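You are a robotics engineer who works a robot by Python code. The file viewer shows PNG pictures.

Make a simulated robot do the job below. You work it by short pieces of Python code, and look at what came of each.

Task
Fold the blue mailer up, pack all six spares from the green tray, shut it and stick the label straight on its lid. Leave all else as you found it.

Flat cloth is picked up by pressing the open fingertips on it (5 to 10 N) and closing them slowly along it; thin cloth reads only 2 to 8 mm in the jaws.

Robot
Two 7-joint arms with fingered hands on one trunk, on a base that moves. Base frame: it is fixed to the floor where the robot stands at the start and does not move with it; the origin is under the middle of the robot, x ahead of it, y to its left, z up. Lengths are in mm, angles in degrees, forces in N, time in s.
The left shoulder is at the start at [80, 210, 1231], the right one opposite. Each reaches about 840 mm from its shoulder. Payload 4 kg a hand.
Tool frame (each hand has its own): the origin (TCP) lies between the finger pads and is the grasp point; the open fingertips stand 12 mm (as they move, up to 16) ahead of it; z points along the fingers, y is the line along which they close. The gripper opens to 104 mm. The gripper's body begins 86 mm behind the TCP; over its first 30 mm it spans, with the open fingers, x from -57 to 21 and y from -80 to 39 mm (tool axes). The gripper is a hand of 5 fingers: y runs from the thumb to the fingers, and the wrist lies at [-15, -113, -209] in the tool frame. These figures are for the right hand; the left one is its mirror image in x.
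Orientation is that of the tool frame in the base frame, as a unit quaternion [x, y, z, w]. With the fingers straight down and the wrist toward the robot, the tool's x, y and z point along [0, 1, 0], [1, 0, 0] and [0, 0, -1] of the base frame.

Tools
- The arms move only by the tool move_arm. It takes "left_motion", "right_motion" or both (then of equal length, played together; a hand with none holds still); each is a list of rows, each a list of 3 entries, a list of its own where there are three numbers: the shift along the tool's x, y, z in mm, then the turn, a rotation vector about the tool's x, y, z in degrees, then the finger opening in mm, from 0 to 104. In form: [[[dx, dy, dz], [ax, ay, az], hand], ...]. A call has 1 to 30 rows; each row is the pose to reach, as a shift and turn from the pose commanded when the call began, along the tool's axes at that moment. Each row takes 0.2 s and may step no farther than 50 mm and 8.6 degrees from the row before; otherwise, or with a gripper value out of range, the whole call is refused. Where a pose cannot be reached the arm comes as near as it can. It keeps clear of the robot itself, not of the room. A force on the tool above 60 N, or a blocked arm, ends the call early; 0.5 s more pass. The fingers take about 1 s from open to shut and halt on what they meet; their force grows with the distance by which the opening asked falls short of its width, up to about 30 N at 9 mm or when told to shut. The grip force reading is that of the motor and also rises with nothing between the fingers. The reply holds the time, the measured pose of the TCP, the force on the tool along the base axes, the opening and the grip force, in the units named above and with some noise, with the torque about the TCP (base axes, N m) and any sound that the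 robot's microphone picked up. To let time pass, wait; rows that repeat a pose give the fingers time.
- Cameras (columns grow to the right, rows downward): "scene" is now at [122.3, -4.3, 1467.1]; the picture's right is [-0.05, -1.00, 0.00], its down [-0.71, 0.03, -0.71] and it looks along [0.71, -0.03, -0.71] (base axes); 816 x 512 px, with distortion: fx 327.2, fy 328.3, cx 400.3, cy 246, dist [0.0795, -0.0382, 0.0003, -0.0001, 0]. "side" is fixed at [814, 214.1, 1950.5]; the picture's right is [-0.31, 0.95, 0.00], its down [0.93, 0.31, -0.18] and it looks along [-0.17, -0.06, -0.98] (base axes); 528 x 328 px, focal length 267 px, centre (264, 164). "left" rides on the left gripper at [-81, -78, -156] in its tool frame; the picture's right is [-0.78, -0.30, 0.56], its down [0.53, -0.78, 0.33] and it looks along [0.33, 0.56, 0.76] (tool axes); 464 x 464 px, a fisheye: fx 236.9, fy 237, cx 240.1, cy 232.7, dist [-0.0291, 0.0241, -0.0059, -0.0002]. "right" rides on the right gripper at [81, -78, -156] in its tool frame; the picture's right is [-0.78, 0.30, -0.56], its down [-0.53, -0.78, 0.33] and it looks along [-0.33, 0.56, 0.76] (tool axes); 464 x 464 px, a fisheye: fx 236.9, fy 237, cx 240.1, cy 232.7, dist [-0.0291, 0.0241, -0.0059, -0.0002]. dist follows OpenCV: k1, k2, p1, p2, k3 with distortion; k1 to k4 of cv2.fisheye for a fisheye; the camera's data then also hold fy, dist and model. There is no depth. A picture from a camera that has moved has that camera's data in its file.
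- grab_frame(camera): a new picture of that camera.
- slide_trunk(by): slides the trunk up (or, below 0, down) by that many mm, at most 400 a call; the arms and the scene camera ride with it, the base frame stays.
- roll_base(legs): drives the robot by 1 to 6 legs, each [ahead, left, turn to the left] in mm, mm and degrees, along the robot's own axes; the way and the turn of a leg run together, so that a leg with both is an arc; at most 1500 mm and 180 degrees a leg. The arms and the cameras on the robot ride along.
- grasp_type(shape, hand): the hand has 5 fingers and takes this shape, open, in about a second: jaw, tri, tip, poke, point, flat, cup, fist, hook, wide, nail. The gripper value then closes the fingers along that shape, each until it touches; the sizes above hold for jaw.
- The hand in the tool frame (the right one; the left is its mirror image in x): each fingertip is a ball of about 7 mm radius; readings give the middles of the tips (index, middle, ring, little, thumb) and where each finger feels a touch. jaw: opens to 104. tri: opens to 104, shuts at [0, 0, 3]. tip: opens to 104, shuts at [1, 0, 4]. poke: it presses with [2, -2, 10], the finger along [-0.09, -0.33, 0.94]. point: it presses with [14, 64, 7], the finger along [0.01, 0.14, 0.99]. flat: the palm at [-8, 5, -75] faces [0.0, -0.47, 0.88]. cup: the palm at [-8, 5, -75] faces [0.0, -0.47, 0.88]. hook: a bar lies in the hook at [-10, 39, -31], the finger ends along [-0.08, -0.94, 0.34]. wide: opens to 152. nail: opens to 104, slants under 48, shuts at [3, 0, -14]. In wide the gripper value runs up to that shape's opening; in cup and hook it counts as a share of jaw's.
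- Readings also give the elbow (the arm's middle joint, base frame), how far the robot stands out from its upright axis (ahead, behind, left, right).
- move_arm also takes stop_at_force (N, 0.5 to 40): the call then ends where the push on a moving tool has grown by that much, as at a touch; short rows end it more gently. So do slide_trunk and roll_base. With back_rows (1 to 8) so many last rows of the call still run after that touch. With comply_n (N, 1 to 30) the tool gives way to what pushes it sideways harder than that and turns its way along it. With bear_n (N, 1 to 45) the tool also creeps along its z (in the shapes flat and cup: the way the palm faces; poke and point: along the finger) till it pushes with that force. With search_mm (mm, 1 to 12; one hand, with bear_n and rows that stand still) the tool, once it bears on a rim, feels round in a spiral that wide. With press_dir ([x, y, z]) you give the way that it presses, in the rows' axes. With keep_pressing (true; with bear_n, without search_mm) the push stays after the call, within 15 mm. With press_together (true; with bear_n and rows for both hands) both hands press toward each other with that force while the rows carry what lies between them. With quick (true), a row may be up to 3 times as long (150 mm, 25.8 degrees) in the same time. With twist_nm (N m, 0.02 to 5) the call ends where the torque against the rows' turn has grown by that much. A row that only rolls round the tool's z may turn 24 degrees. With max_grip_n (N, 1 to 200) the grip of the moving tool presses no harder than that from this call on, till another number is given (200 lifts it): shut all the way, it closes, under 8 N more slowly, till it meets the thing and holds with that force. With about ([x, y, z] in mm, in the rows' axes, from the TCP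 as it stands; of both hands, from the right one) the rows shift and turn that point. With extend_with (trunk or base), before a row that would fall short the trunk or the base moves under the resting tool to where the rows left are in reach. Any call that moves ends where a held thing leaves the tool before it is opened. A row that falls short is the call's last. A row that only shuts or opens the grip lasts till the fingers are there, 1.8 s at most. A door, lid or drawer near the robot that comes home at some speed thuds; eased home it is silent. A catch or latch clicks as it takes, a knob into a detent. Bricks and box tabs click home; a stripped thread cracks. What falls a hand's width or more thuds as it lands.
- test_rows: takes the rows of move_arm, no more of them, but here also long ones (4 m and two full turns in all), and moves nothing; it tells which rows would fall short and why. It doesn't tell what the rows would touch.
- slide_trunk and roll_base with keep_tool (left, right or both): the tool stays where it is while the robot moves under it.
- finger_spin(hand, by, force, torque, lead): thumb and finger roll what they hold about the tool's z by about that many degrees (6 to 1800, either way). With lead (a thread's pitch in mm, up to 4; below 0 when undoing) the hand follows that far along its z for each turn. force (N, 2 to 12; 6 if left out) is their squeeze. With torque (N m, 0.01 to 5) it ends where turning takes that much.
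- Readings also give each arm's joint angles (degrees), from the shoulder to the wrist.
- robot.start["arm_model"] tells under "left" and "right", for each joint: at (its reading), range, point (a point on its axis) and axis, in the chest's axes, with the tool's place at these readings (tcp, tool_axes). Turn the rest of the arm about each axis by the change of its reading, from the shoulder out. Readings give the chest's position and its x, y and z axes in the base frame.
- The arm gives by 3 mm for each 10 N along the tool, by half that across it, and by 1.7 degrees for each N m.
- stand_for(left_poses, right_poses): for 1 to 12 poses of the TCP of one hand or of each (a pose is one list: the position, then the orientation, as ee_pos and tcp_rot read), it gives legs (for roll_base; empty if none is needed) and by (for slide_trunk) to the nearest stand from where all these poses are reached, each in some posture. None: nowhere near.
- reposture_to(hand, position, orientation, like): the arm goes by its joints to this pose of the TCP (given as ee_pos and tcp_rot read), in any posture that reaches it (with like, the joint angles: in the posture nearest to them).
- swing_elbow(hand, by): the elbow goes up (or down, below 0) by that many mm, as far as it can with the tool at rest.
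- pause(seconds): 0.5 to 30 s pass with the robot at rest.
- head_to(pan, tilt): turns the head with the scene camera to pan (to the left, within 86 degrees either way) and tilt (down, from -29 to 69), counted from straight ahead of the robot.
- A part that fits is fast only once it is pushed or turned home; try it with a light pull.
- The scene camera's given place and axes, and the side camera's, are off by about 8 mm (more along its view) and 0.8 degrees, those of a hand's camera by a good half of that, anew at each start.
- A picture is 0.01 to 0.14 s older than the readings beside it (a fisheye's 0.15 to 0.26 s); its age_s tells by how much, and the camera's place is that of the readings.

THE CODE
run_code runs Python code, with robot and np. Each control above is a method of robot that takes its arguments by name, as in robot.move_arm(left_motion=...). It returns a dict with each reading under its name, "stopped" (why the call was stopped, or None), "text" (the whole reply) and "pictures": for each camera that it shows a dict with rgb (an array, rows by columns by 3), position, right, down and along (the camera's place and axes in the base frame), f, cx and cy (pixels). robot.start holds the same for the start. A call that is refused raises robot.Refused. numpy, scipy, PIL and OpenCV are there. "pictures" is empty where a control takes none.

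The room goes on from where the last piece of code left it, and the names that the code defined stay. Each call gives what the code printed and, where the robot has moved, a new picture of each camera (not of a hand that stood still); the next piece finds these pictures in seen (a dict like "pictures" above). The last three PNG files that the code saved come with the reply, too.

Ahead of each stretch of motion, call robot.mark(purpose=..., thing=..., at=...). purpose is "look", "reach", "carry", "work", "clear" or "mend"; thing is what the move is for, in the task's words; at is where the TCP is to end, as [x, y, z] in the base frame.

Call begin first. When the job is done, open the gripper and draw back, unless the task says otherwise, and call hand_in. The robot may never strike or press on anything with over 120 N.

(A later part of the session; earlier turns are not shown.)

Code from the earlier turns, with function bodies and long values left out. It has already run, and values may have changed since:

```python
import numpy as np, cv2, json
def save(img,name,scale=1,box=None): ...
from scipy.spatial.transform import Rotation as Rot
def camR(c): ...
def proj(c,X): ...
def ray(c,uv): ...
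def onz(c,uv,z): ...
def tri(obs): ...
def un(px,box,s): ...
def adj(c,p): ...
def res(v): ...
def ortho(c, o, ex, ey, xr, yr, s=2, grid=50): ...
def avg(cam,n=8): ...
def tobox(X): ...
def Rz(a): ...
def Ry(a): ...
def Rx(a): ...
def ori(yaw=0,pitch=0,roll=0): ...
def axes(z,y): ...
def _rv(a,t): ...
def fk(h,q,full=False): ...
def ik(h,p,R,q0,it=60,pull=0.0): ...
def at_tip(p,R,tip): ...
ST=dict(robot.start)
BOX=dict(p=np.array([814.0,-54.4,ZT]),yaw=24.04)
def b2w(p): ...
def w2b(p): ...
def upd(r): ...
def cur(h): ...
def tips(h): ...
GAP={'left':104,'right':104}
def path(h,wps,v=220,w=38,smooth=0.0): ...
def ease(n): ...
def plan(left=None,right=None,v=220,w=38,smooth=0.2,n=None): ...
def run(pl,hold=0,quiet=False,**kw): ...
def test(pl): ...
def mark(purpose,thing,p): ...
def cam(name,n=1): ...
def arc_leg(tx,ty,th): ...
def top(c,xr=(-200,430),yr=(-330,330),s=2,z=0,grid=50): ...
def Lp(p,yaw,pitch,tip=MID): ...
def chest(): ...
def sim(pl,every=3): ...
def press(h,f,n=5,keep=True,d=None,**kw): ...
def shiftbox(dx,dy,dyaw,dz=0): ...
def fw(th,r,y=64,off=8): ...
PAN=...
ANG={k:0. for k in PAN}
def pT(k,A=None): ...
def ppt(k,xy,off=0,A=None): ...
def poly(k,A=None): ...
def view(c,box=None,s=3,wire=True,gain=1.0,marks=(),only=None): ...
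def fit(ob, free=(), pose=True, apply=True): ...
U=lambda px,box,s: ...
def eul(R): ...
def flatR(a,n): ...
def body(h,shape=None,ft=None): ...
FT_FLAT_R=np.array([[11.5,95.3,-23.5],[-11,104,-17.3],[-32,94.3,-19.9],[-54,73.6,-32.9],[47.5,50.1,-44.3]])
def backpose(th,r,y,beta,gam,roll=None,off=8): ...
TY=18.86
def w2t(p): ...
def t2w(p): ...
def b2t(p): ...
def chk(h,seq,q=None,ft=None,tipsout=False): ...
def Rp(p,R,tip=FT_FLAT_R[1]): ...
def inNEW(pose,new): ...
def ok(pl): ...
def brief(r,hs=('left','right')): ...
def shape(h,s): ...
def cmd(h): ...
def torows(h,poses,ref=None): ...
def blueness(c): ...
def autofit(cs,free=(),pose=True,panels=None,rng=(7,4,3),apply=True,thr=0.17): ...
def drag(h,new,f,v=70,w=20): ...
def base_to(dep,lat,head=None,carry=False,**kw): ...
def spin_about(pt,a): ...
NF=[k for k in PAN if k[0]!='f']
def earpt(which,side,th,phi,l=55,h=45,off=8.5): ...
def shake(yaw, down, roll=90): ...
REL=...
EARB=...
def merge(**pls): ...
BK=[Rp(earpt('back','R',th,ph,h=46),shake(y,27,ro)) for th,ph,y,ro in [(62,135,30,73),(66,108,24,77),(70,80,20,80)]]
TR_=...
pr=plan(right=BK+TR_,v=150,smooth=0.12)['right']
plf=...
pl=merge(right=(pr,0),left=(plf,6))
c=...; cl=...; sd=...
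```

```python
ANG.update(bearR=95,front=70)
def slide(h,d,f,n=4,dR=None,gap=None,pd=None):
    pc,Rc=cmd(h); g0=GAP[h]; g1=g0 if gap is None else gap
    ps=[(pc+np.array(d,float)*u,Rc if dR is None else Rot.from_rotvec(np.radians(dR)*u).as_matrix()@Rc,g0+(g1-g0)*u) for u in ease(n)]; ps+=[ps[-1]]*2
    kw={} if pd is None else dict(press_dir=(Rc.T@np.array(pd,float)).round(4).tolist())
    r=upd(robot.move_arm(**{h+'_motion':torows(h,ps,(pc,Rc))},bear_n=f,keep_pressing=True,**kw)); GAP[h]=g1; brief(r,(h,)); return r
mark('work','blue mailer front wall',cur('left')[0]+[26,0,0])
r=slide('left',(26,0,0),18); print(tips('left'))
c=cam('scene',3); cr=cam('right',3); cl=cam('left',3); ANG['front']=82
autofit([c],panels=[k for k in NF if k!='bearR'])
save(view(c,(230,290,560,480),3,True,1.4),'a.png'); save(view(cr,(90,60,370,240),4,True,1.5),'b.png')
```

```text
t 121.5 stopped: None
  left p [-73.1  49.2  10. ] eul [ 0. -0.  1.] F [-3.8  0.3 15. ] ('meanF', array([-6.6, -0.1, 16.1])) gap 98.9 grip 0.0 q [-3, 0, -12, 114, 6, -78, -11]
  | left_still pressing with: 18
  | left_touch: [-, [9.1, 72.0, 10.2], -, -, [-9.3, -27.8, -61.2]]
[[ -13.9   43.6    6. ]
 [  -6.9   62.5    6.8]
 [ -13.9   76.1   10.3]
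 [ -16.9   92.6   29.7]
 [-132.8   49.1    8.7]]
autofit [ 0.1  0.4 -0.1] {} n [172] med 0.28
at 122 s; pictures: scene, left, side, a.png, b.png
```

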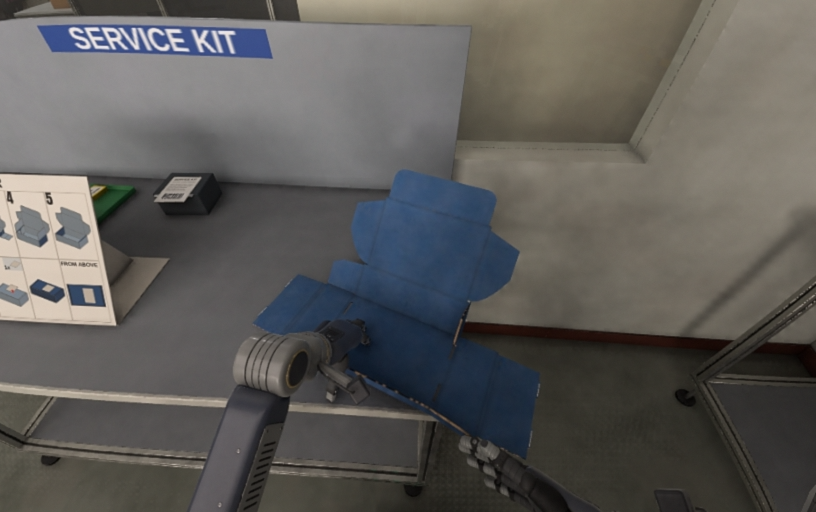

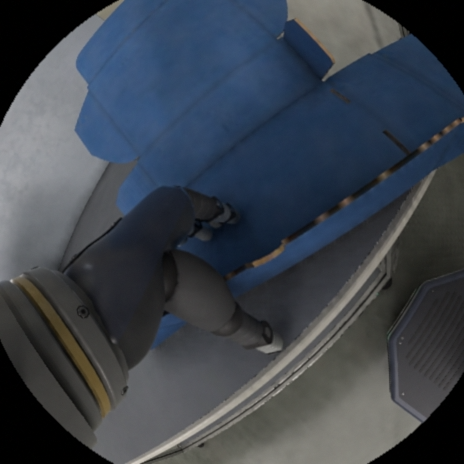

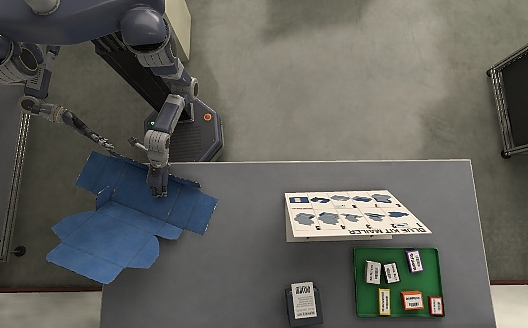

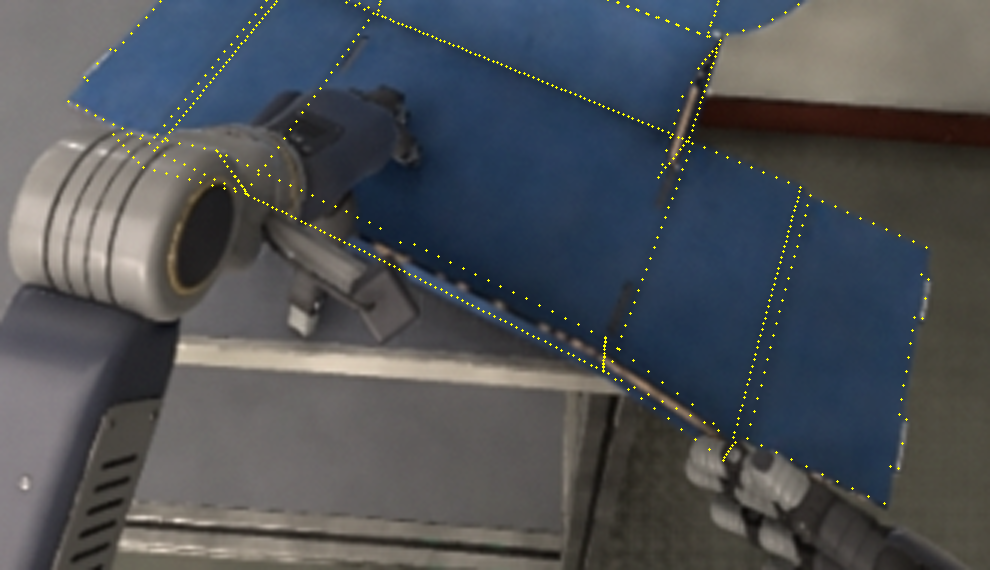

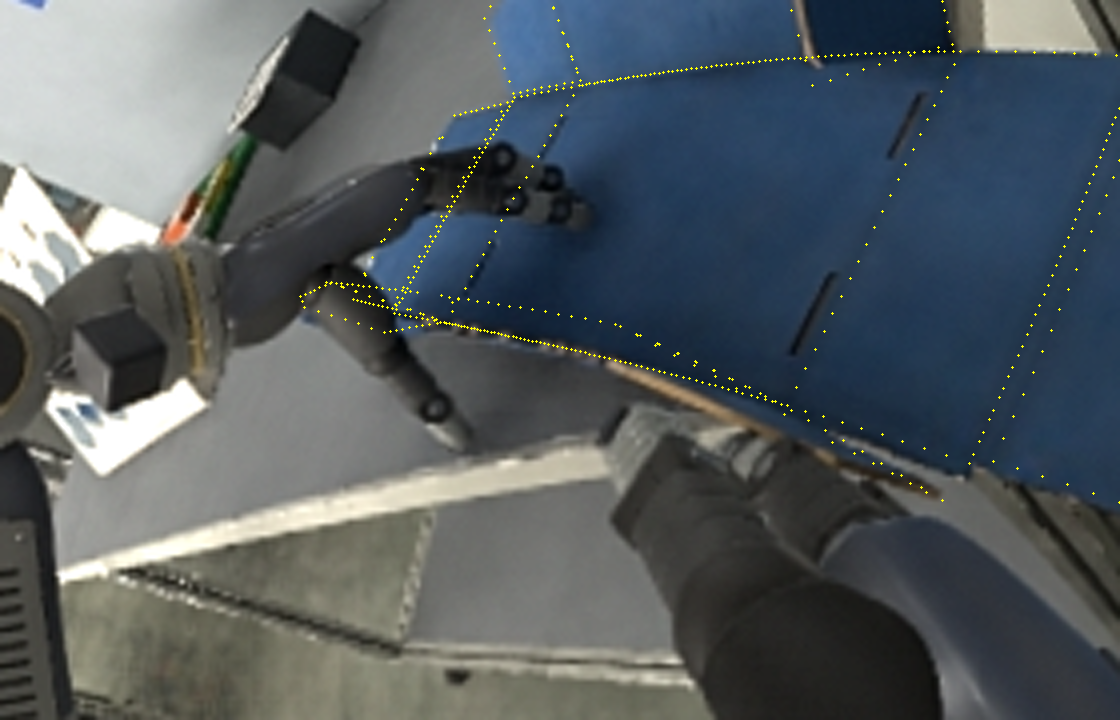

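```python
ANG['front']=73
cs=cam('scene',3); cr=cam('right',3); cl=cam('left',3); cd=cam('side',3)
save(view(cs,(200,60,640,400),2.5),'a.png',1)
save(view(cr,None,2),'b.png',1)
save(view(cl,None,2),'c.png',1)
for h in ('left','right'):
    p,R=cur(h); print(h,p.round(0),eul(R).round(0),tips(h).round(0).tolist(), ST[h+'_force'])
print(PAN)
```

```text
left [-73.  49.  10.] [ 0. -0.  1.] [[-14.0, 43.0, 6.0], [-7.0, 62.0, 7.0], [-14.0, 76.0, 10.0], [-17.0, 92.0, 30.0], [-133.0, 49.0, 9.0]] [-3.8, 0.5, 15.0]
right [-206. -225.   92.] [ 37. -24.  76.] [[-119.0, -184.0, 68.0], [-117.0, -185.0, 44.0], [-125.0, -203.0, 29.0], [-136.0, -232.0, 21.0], [-127.0, -210.0, 115.0]] [-0.2, -0.3, 0.2]
{'base': (None, None, None, [(-81, -128), (-81, 128), (81, 128), (81, -128)]), 'front': ('base', (-81, 0), (0, 1, 0), [(-81, -125), (-81, 125), (-156, 125), (-156, 11), (-145, 0), (-156, -11), (-156, -125)]), 'back': ('base', (81, 0), (0, -1, 0), [(81, -125), (81, 125), (156.5, 125), (156.5, -125)]), 'lid': ('back', (156.5, 0), (0, -1, 0), [(156.5, -116), (156.5, 116), (315, 116), (315, -116)]), 'tuck': ('lid', (315, 0), (0, -1, 0), [(315, -112), (315, 112), (366, 112), (379, 106), (385, 92), (385, -92), (379, -106), (366, -112)]), 'fearL': ('front', (0, 125), (1, 0, 0), [(-84, 125), (-84, 201), (-139, 201), (-151, 176), (-154, 125)]), 'bearL': ('back', (0, 125), (1, 0, 0), [(84, 125), (84, 201), (139, 201), (151, 176), (154, 125)]), 'dustL': ('lid', (0, 116), (1, 0, 0), [(159, 116), (162, 128), (175, 146), (197, 165), (228, 182), (287, 182), (309, 116)]), 'outL': ('base', (0, 128), (1, 0, 0), [(-81, 128), (-81, 202), (81, 202), (81, 128)]), 'rimL': ('outL', (0, 202), (1, 0, 0), [(-78, 202), (-78, 209), (78, 209), (78, 202)]), 'inL': ('rimL', (0, 209), (1, 0, 0), [(-78, 209), (-76, 282), (-57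, 282), (-56, 286), (-30, 286), (-29, 282), (29, 282), (30, 286), (56, 286), (57, 282), (76, 282), (78, 209)]), 'fearR': ('front', (0, -125), (-1, 0, 0), [(-84, -125), (-84, -201), (-139, -201), (-151, -176), (-154, -125)]), 'bearR': ('back', (0, -125), (-1, 0, 0), [(84, -125), (84, -201), (139, -201), (151, -176), (154, -125)]), 'dustR': ('lid', (0, -116), (-1, 0, 0), [(159, -116), (162, -128), (175, -146), (197, -165), (228, -182), (287, -182), (309, -116)]), 'outR': ('base', (0, -128), (-1, 0, 0), [(-81, -128), (-81, -202), (81, -202), (81, -128)]), 'rimR': ('outR', (0, -202), (-1, 0, 0), [(-78, -202), (-78, -209), (78, -209), (78, -202)]), 'inR': ('rimR', (0, -209), (-1, 0, 0), [(-78, -209), (-76, -282), (-57, -282), (-56, -286), (-30, -286), (-29, -282), (29, -282), (30, -286), (56, -286), (57, -282), (76, -282), (78, -209)])}
at 122 s; pictures: a.png, b.png, c.png
```

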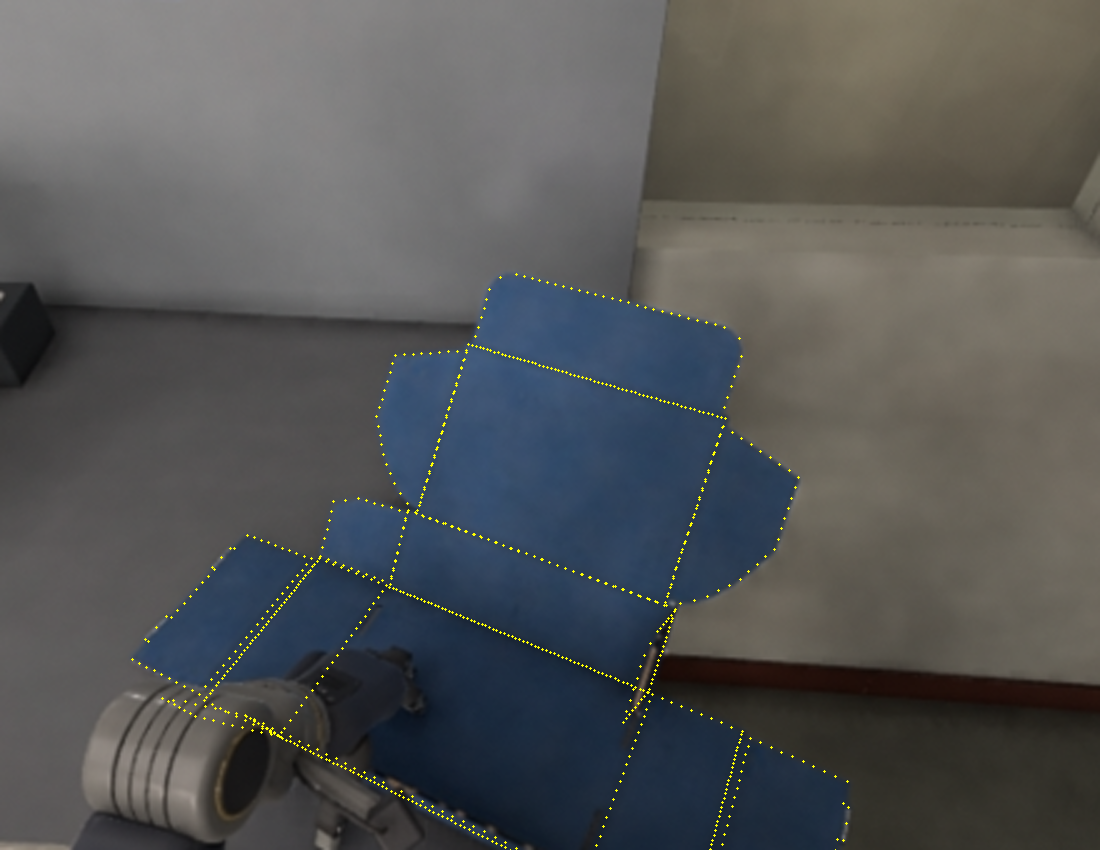

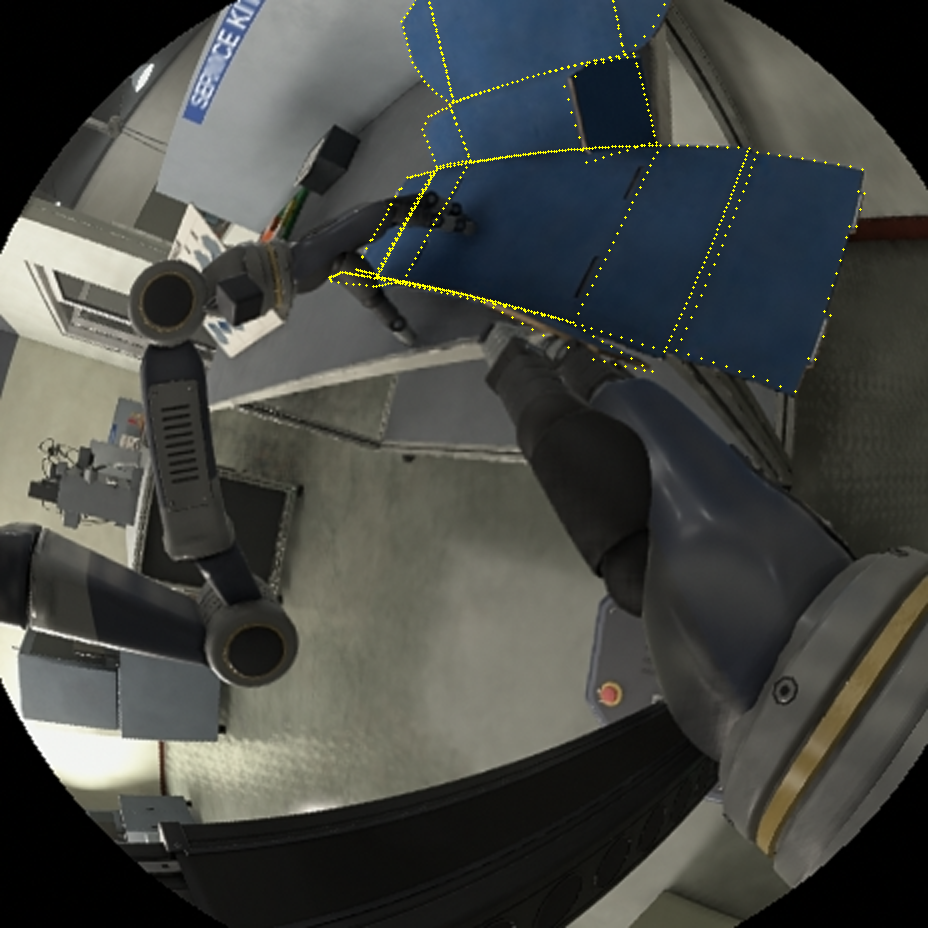

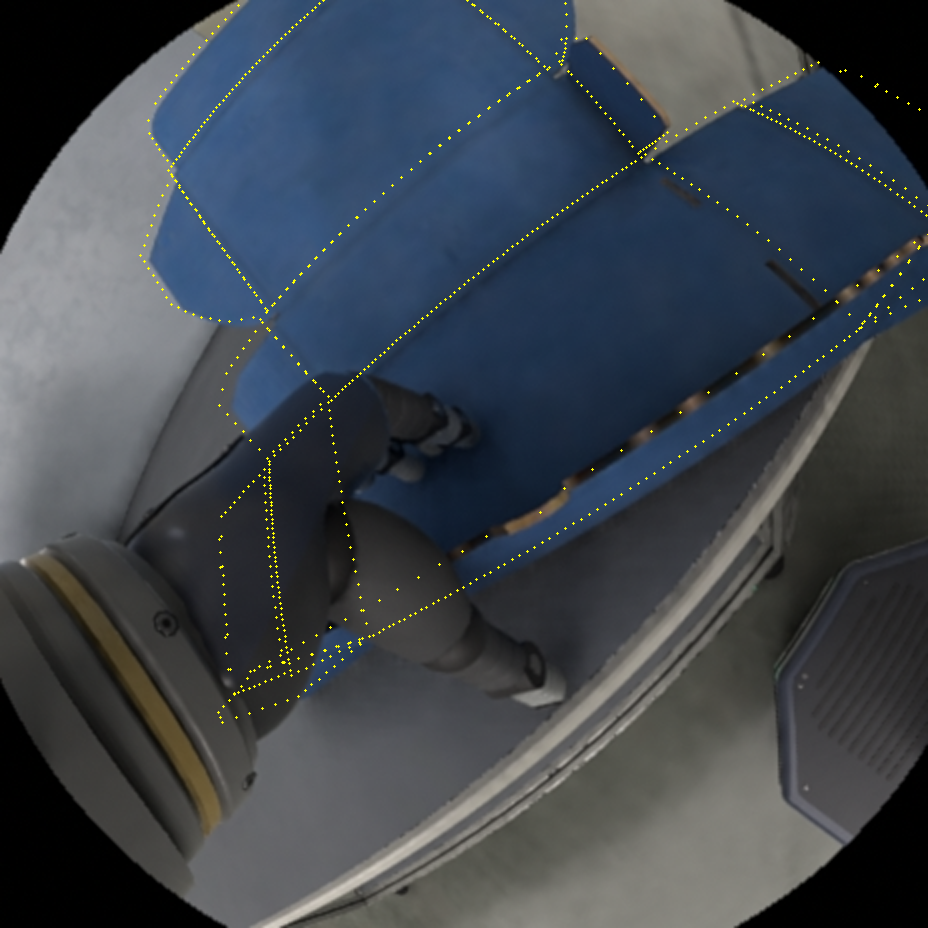

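```python
mark('work','front wall of the mailer',(-58,49,10))
r=slide('left',(15,0,0),18,n=3)
cr=cam('right',3); cl=cam('left',3); cs=cam('scene',3)
ANG['front']=86
save(view(cr,(130,60,400,250),4,gain=1.4),'b.png',1)
save(view(cl,(180,0,464,330),3,gain=1.4),'c.png',1)
print(tips('left').round(0).tolist())
```

```text
t 123.0 stopped: None
  left p [-58.8  50.6  11.8] eul [1. 0. 1.] F [-6.4  2.5 19.7] ('meanF', array([-5. ,  2. , 19.9])) gap 92.7 grip 0.1 q [-4, 3, -13, 112, 6, -78, -10]
  | left_still pressing with: 18
  | left_touch: [-, [6.4, 56.2, 12.0], -, -, [-9.1, -29.3, -61.9]]
[[1.0, 45.0, 8.0], [-5.0, 62.0, 8.0], [0.0, 78.0, 13.0], [-3.0, 94.0, 32.0], [-114.0, 50.0, 11.0]]
at 124 s; pictures: scene, left, side, b.png, c.png
```

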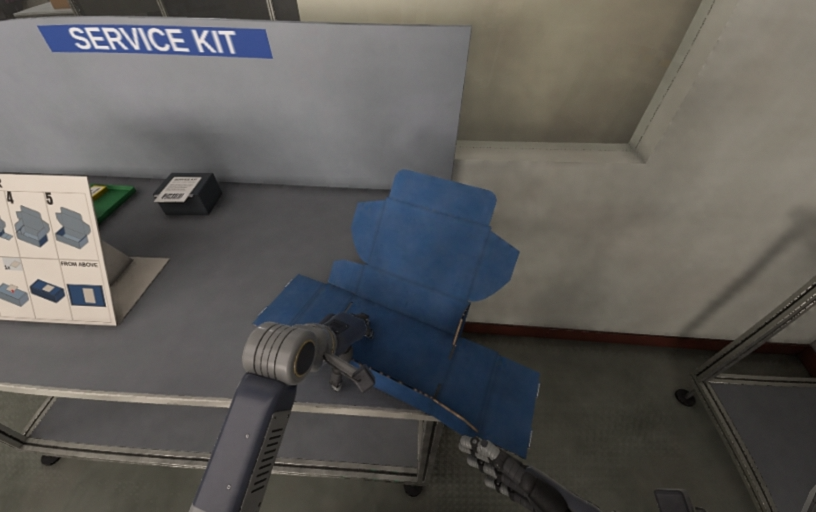

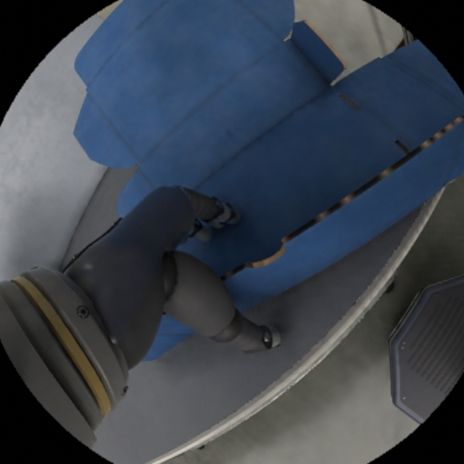

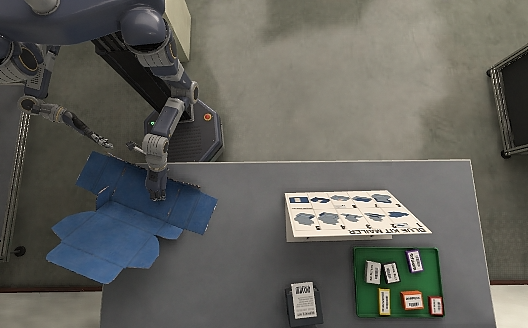

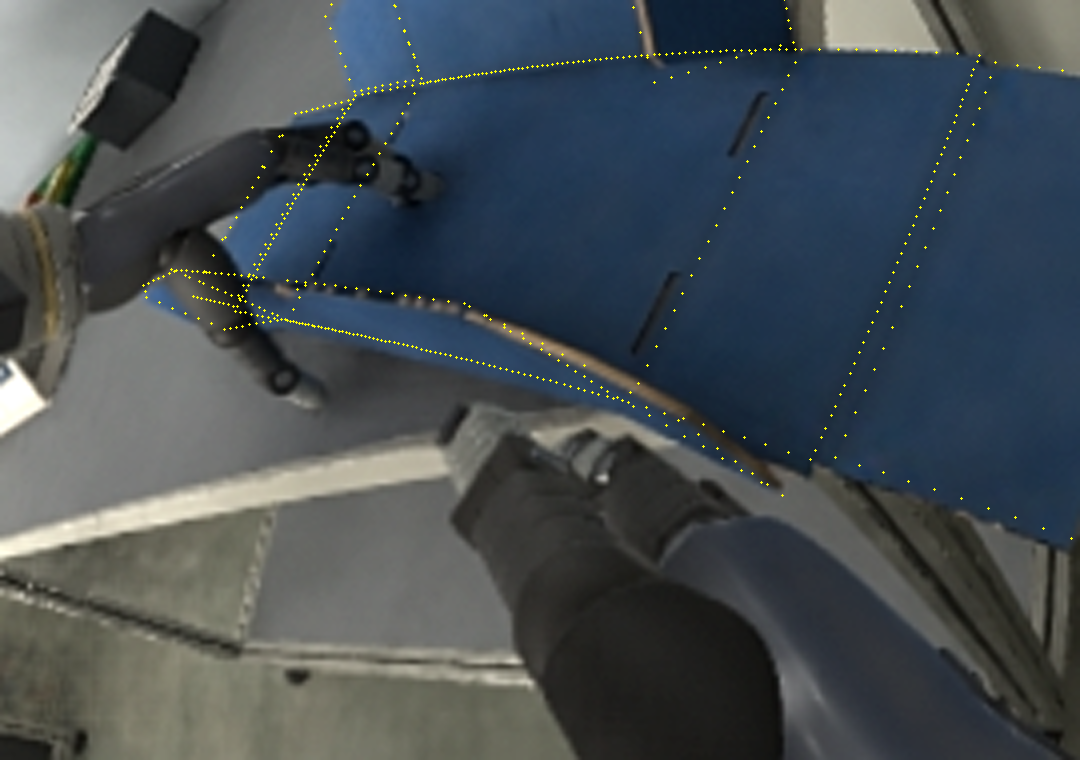

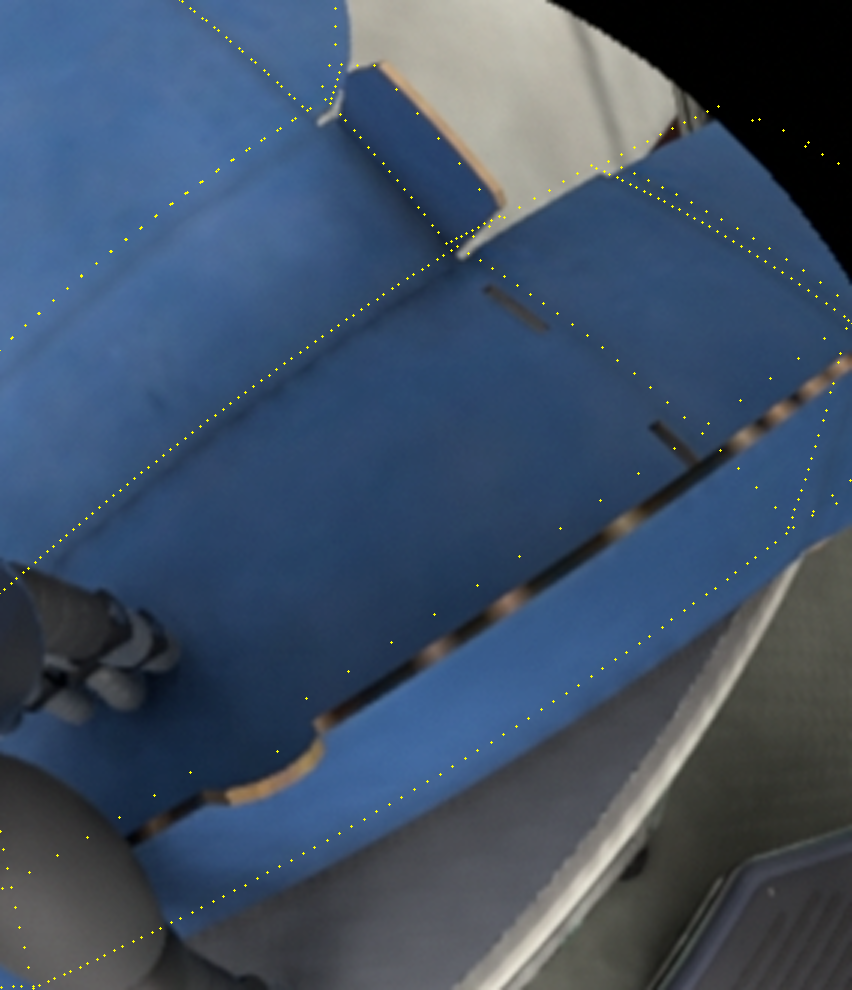

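```python
ANG['front']=85
fold=[Rp(earpt('front','R',85,ph,l=l,h=44,off=off),shake(yw,27,90)) for ph,l,off,yw in [(-8,55,10,22),(15,55,10,22),(45,55,10,20),(75,55,10,16),(100,55,10,11),(125,55,10,7),(145,55,10,4),(160,55,10,3)]]
for p,R in fold: print((p+np.array(FT_FLAT_R)@R.T).round(0).tolist())
q=chk('right',fold,ft=FT_FLAT_R)
print(FT_FLAT_R, ST['right_fingertips'])
```

```text
[[-101.0, -178.0, 67.0], [-102.0, -178.0, 42.0], [-111.0, -194.0, 28.0], [-122.0, -224.0, 19.0], [-114.0, -203.0, 122.0]]
[[-79.0, -181.0, 69.0], [-80.0, -181.0, 44.0], [-89.0, -197.0, 30.0], [-100.0, -227.0, 21.0], [-92.0, -205.0, 124.0]]
[[-52.0, -171.0, 71.0], [-53.0, -171.0, 47.0], [-62.0, -187.0, 32.0], [-71.0, -218.0, 24.0], [-64.0, -196.0, 126.0]]
[[-33.0, -149.0, 73.0], [-34.0, -149.0, 48.0], [-42.0, -166.0, 34.0], [-49.0, -197.0, 25.0], [-43.0, -175.0, 128.0]]
[[-28.0, -125.0, 74.0], [-29.0, -125.0, 49.0], [-35.0, -143.0, 34.0], [-39.0, -174.0, 26.0], [-36.0, -152.0, 128.0]]
[[-33.0, -101.0, 73.0], [-34.0, -102.0, 48.0], [-39.0, -119.0, 34.0], [-41.0, -151.0, 25.0], [-39.0, -128.0, 128.0]]
[[-44.0, -85.0, 72.0], [-45.0, -86.0, 47.0], [-49.0, -104.0, 33.0], [-49.0, -135.0, 24.0], [-49.0, -113.0, 127.0]]
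[[-55.0, -76.0, 71.0], [-57.0, -77.0, 46.0], [-60.0, -95.0, 32.0], [-60.0, -127.0, 23.0], [-60.0, -104.0, 126.0]]
0 [-8, -48, 33, 124, 90, -84, 7] err 0 0 elb [-431. -490.  187.] wr [-135. -438.  167.] low 11 little
1 [-14, -44, 38, 122, 91, -85, 10] err 0 0 elb [-408. -499.  172.] wr [-113. -441.  169.] low 13 little
2 [-25, -39, 46, 119, 92, -84, 15] err 0 0 elb [-366. -513.  151.] wr [ -77. -432.  171.] low 16 little
3 [-40, -34, 55, 115, 92, -84, 19] err 0 0 elb [-316. -523.  136.] wr [ -40. -411.  173.] low 17 little
4 [-55, -32, 63, 112, 93, -84, 21] err 0 0 elb [-274. -526.  128.] wr [ -12. -387.  173.] low 18 little
5 [-64, -30, 67, 110, 92, -83, 22] err 0 0 elb [-248. -522.  122.] wr [   1. -361.  173.] low 17 little
6 [-69, -29, 68, 109, 91, -83, 23] err 0 0 elb [-236. -516.  118.] wr [   4. -343.  172.] low 16 little
7 [-68, -28, 66, 110, 90, -83, 23] err 0 0 elb [-238. -513.  117.] wr [  -3. -333.  171.] low 15 little
[[ 11.5  95.3 -23.5]
 [-11.  104.  -17.3]
 [-32.   94.3 -19.9]
 [-54.   73.6 -32.9]
 [ 47.5  50.1 -44.3]] [[11.0, 96.2, -23.6], [-10.8, 106.1, -20.3], [-33.1, 96.4, -24.7], [-54.7, 75.9, -36.4], [39.5, 56.6, -47.1]]
at 124 s; pictures: none, as the robot has not moved
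```

```python
def eartop(th,l=42,off=8,y=-113):
    t=np.radians(th); u=np.array([np.cos(t),0,np.sin(t)]); n=np.array([-np.sin(t),0,np.cos(t)])
    return np.array([81,y,0])+(71+off)*u+l*n
Rt=shake(6,12,100)
back=[Rp(earpt('front','R',85,135,h=44,off=14),shake(4,27,90)),Rp((-18,-128,56),shake(6,24,92)),Rp((0,-150,95),shake(6,18,96)),Rp((45,-140,122),Rt,FT_FLAT_R[2]),Rp(eartop(55,off=24),Rt,FT_FLAT_R[2])]
for p,R in back: print((p+np.array(FT_FLAT_R)@R.T).round(0).tolist())
q=chk('right',back+[Rp(eartop(88),Rt,FT_FLAT_R[2])],q=q,ft=FT_FLAT_R)
pl=plan(right=[(p,R,None,120) for p,R in fold],smooth=0.1)
print(len(pl['right']))
if ok(pl):
    mark('work','right front ear of the mailer',fold[-1][0])
    r=run(pl,hold=1)
    cr=cam('right',2); cl=cam('left',2); cs=cam('scene',2)
    ANG['fearR']=158
    save(view(cl,(180,0,464,330),3,gain=1.4),'c.png',1)
    save(view(cs,(320,240,560,480),4,gain=1.4),'a.png',1)
    print(tips('right').round(0).tolist())
```

```text
[[-35.0, -95.0, 73.0], [-36.0, -96.0, 48.0], [-40.0, -114.0, 34.0], [-40.0, -146.0, 25.0], [-40.0, -123.0, 128.0]]
[[-17.0, -129.0, 81.0], [-18.0, -128.0, 56.0], [-21.0, -145.0, 41.0], [-22.0, -177.0, 31.0], [-25.0, -159.0, 134.0]]
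[[-1.0, -153.0, 120.0], [0.0, -150.0, 95.0], [-2.0, -166.0, 78.0], [-1.0, -196.0, 65.0], [-12.0, -188.0, 169.0]]
[[42.0, -131.0, 165.0], [45.0, -126.0, 141.0], [45.0, -140.0, 122.0], [48.0, -169.0, 106.0], [29.0, -172.0, 209.0]]
[[98.0, -104.0, 145.0], [101.0, -99.0, 120.0], [101.0, -113.0, 102.0], [104.0, -142.0, 86.0], [85.0, -145.0, 189.0]]
0 [-70, -30, 71, 108, 93, -85, 22] err 0 0 elb [-232. -520.  121.] wr [  13. -353.  173.] low 17 little
1 [-67, -34, 73, 105, 99, -86, 15] err 0 0 elb [-240. -536.  131.] wr [  22. -392.  169.] low 23 little
2 [-70, -37, 81, 103, 108, -90, 8] err 0 0 elb [-231. -548.  140.] wr [  39. -423.  185.] low 57 little
3 [-86, -39, 94, 98, 114, -86, 6] err 0 0 elb [-176. -546.  146.] wr [  83. -406.  207.] low 98 little
4 [-103, -44, 99, 84, 118, -81, 1] err 0 0 elb [-117. -536.  161.] wr [ 139. -379.  187.] low 78 little
5 [-88, -35, 89, 94, 110, -83, 1] err 0 0 elb [-179. -529.  133.] wr [  79. -379.  165.] low 57 little
9
t 128.8 stopped: None
  right p [-123.9 -140.9   90.9] eul [ 56. -23.  77.] F [ 0.5  0.3 -1.1]  gap 95.9 grip 0.0 q [-35, -12, 47, 110, 76, -101, 20]
  | left_still pressing with: 18
  | left_touch: [-, [6.9, 60.2, 11.8], -, -, [-9.3, -26.9, -62.7]]
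  | right_touch: [-, [-7.8, 104.9, -11.7], -, -, -]
[[-54.0, -74.0, 67.0], [-54.0, -73.0, 45.0], [-54.0, -94.0, 28.0], [-55.0, -125.0, 20.0], [-53.0, -102.0, 114.0]]
at 130 s; pictures: scene, right, left, side, c.png, a.png
```

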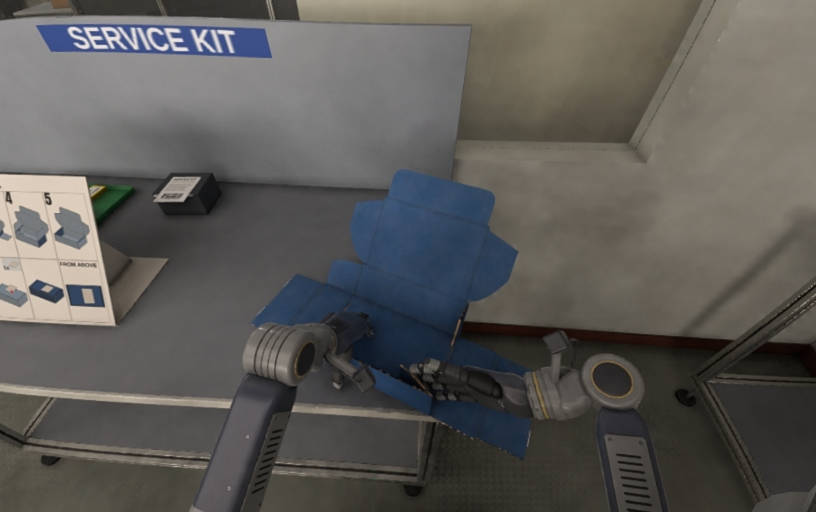

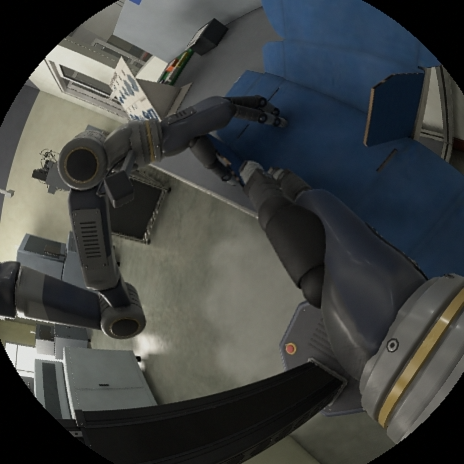

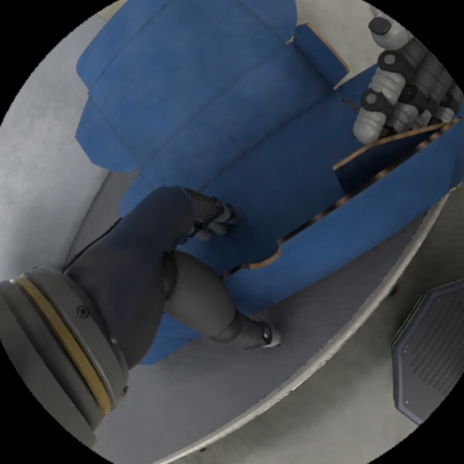

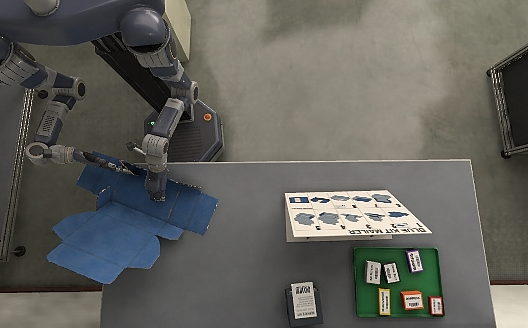

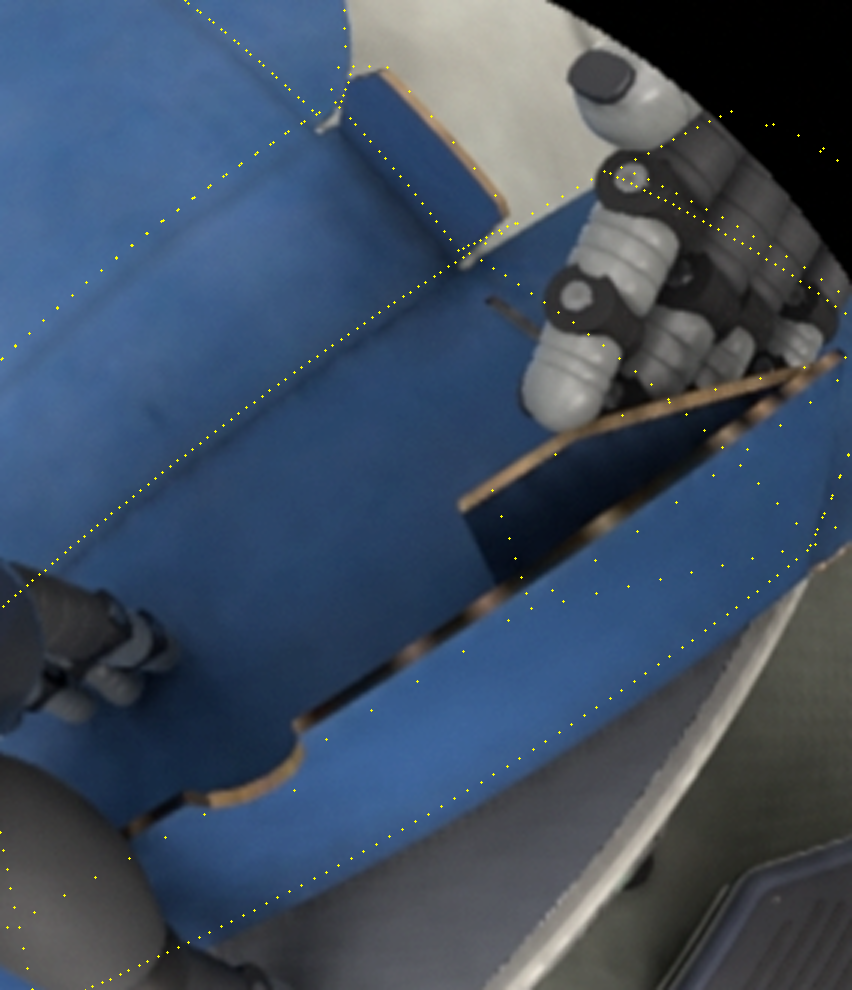

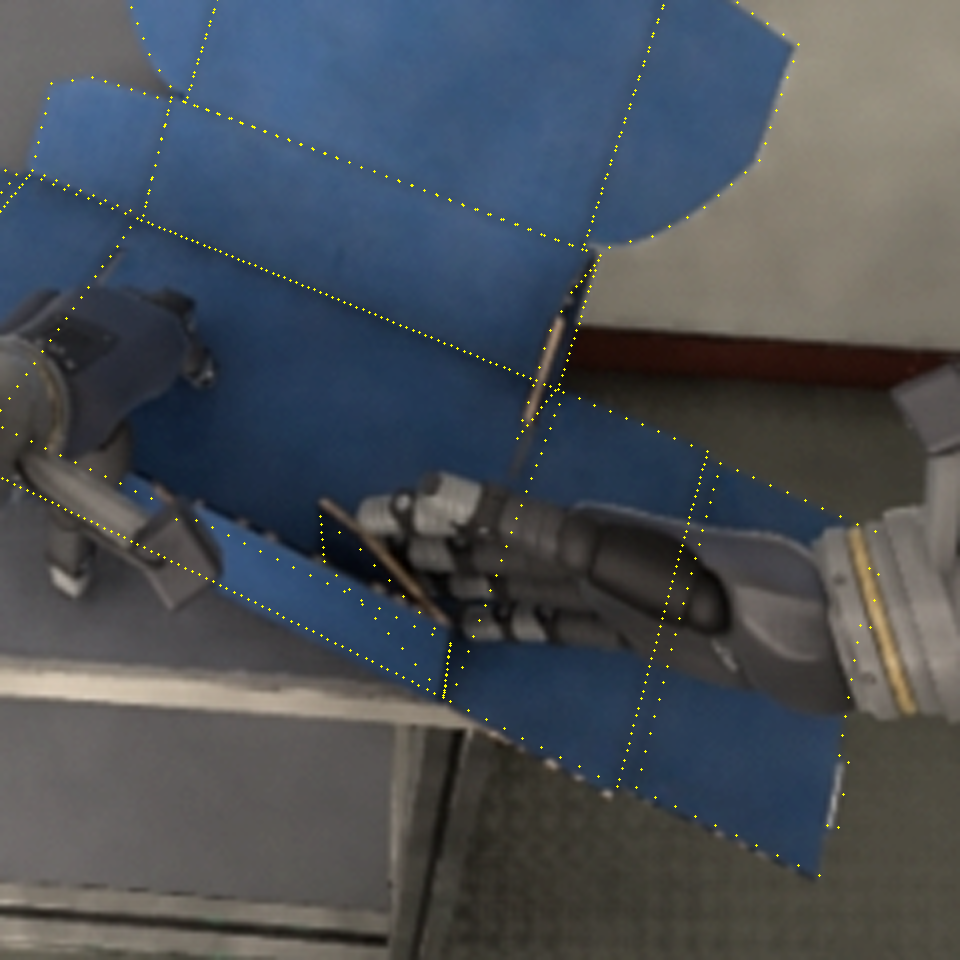

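```python
pl=plan(right=[(p,R,None,150) for p,R in back],smooth=0.15)
print(len(pl['right']))
if ok(pl):
    mark('reach','right back ear of the mailer',back[-1][0])
    r=run(pl)
    cr=cam('right',2); cl=cam('left',2); cs=cam('scene',2)
    ANG['fearR']=93
    save(view(cl,(180,0,464,330),3,gain=1.4),'c.png',1)
    save(view(cs,(320,240,560,480),4,gain=1.4),'a.png',1)
    print(tips('right').round(0).tolist())
```

```text
10
t 134.4 stopped: None
  right p [  27.6 -174.6  137.2] eul [56. -6. 75.] F [-0.1 -0.1 -1.1]  gap 95.9 grip 0.1 q [-104, -38, 108, 85, 110, -87, 4]
  | left_still pressing with: 18
  | left_touch: [-, [7.3, 61.8, 12.2], -, -, [-8.2, -27.4, -63.4]]
[[99.0, -105.0, 144.0], [108.0, -98.0, 120.0], [106.0, -115.0, 101.0], [108.0, -143.0, 86.0], [91.0, -143.0, 181.0]]
at 135 s; pictures: scene, right, side, c.png, a.png
```

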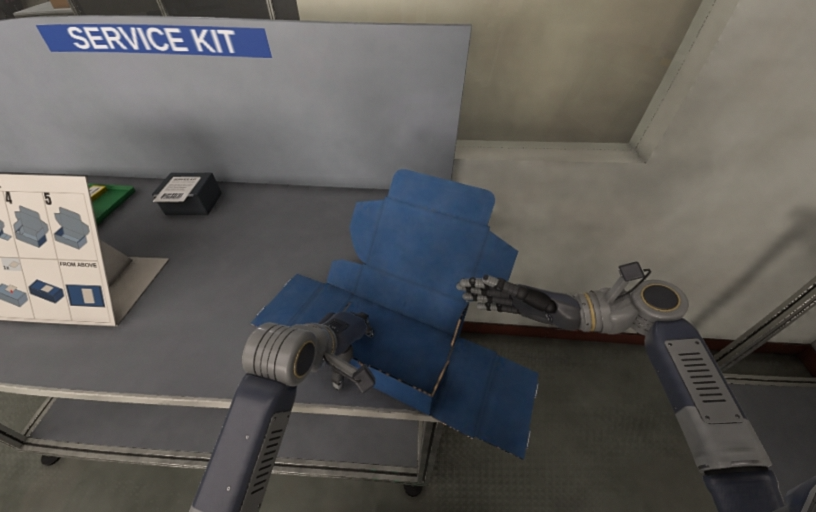

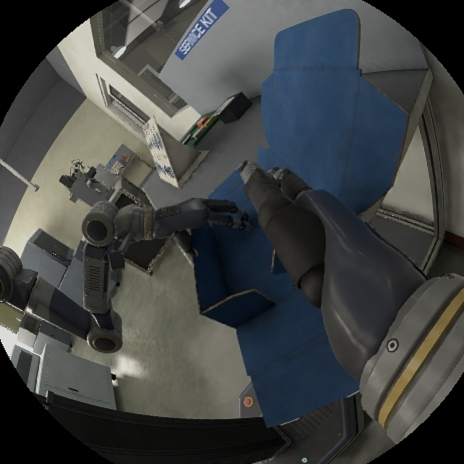

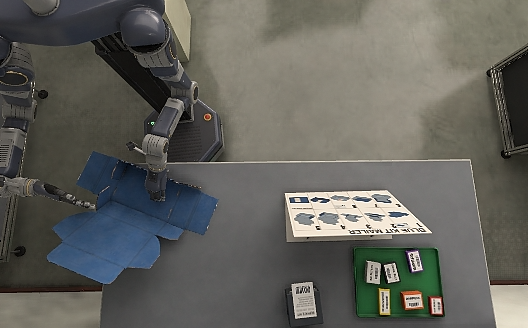

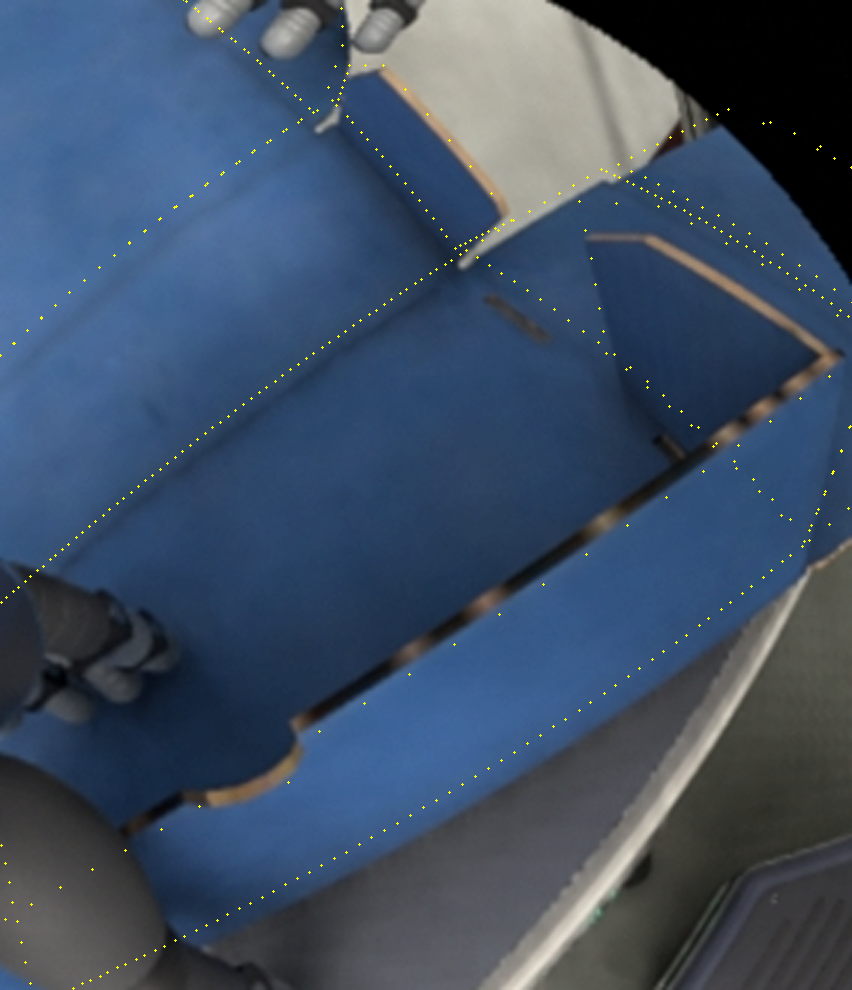

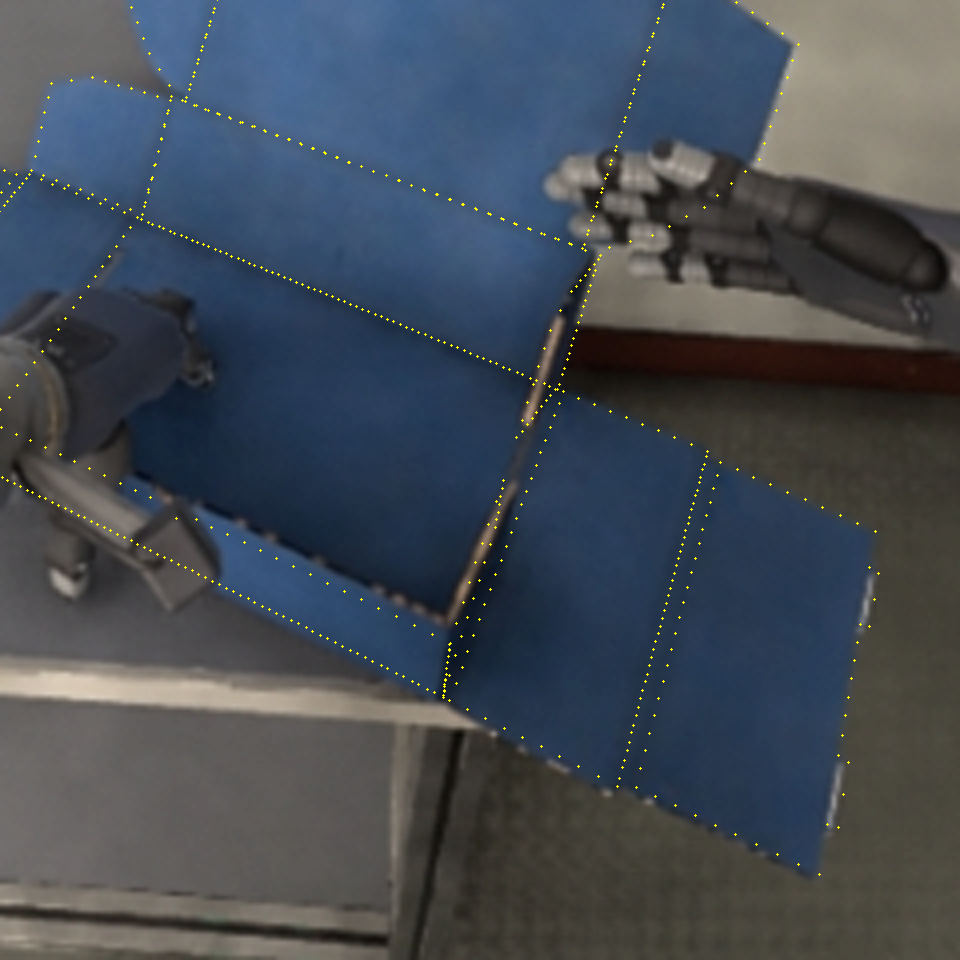

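```python
ANG['front']=88; ANG['fearR']=90
ft=np.array(ST['right_fingertips'][2],float)
seq=[Rp(eartop(th,off=off,y=-110),Rt,ft) for th,off in [(55,8),(62,6),(70,5),(78,5),(87,5)]]
pl=plan(right=[(p,R,None,45) for p,R in seq],smooth=0.1)
print(len(pl['right']))
if ok(pl):
    mark('work','back wall of the mailer',seq[-1][0])
    r=run(pl,stop_at_force=13)
    cr=cam('right',2); cl=cam('left',2); cs=cam('scene',2)
    ANG['back']=85
    autofit([cs,cr],['back','lid'],pose=False,panels=['lid','tuck','dustL','dustR','bearL'],rng=(12,7,4,3))
    save(view(cl,(180,0,464,330),3,gain=1.4),'c.png',1)
    save(view(cs,(280,120,560,480),3,gain=1.4),'a.png',1)
    print(tips('right').round(0).tolist())
```

```text
10
t 140.7 stopped: None
  right p [ -35.3 -169.   116.2] eul [56. -6. 76.] F [ 0.4 -0.2  2. ]  gap 95.9 grip 0.1 q [-86, -27, 95, 96, 102, -90, 4]
  | left_still pressing with: 18
  | left_touch: [-, [7.6, 62.0, 11.1], -, -, [-8.6, -27.2, -62.9]]
  | right_touch: [-, -, [-37.0, 90.0, -32.3], -, -]
autofit [0. 0. 0.] {'back': 78.9, 'lid': -6.8} n [95, 58] med 1.16
[[37.0, -100.0, 124.0], [45.0, -92.0, 100.0], [43.0, -108.0, 81.0], [45.0, -137.0, 65.0], [29.0, -138.0, 160.0]]
at 142 s; pictures: scene, right, side, c.png, a.png
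```

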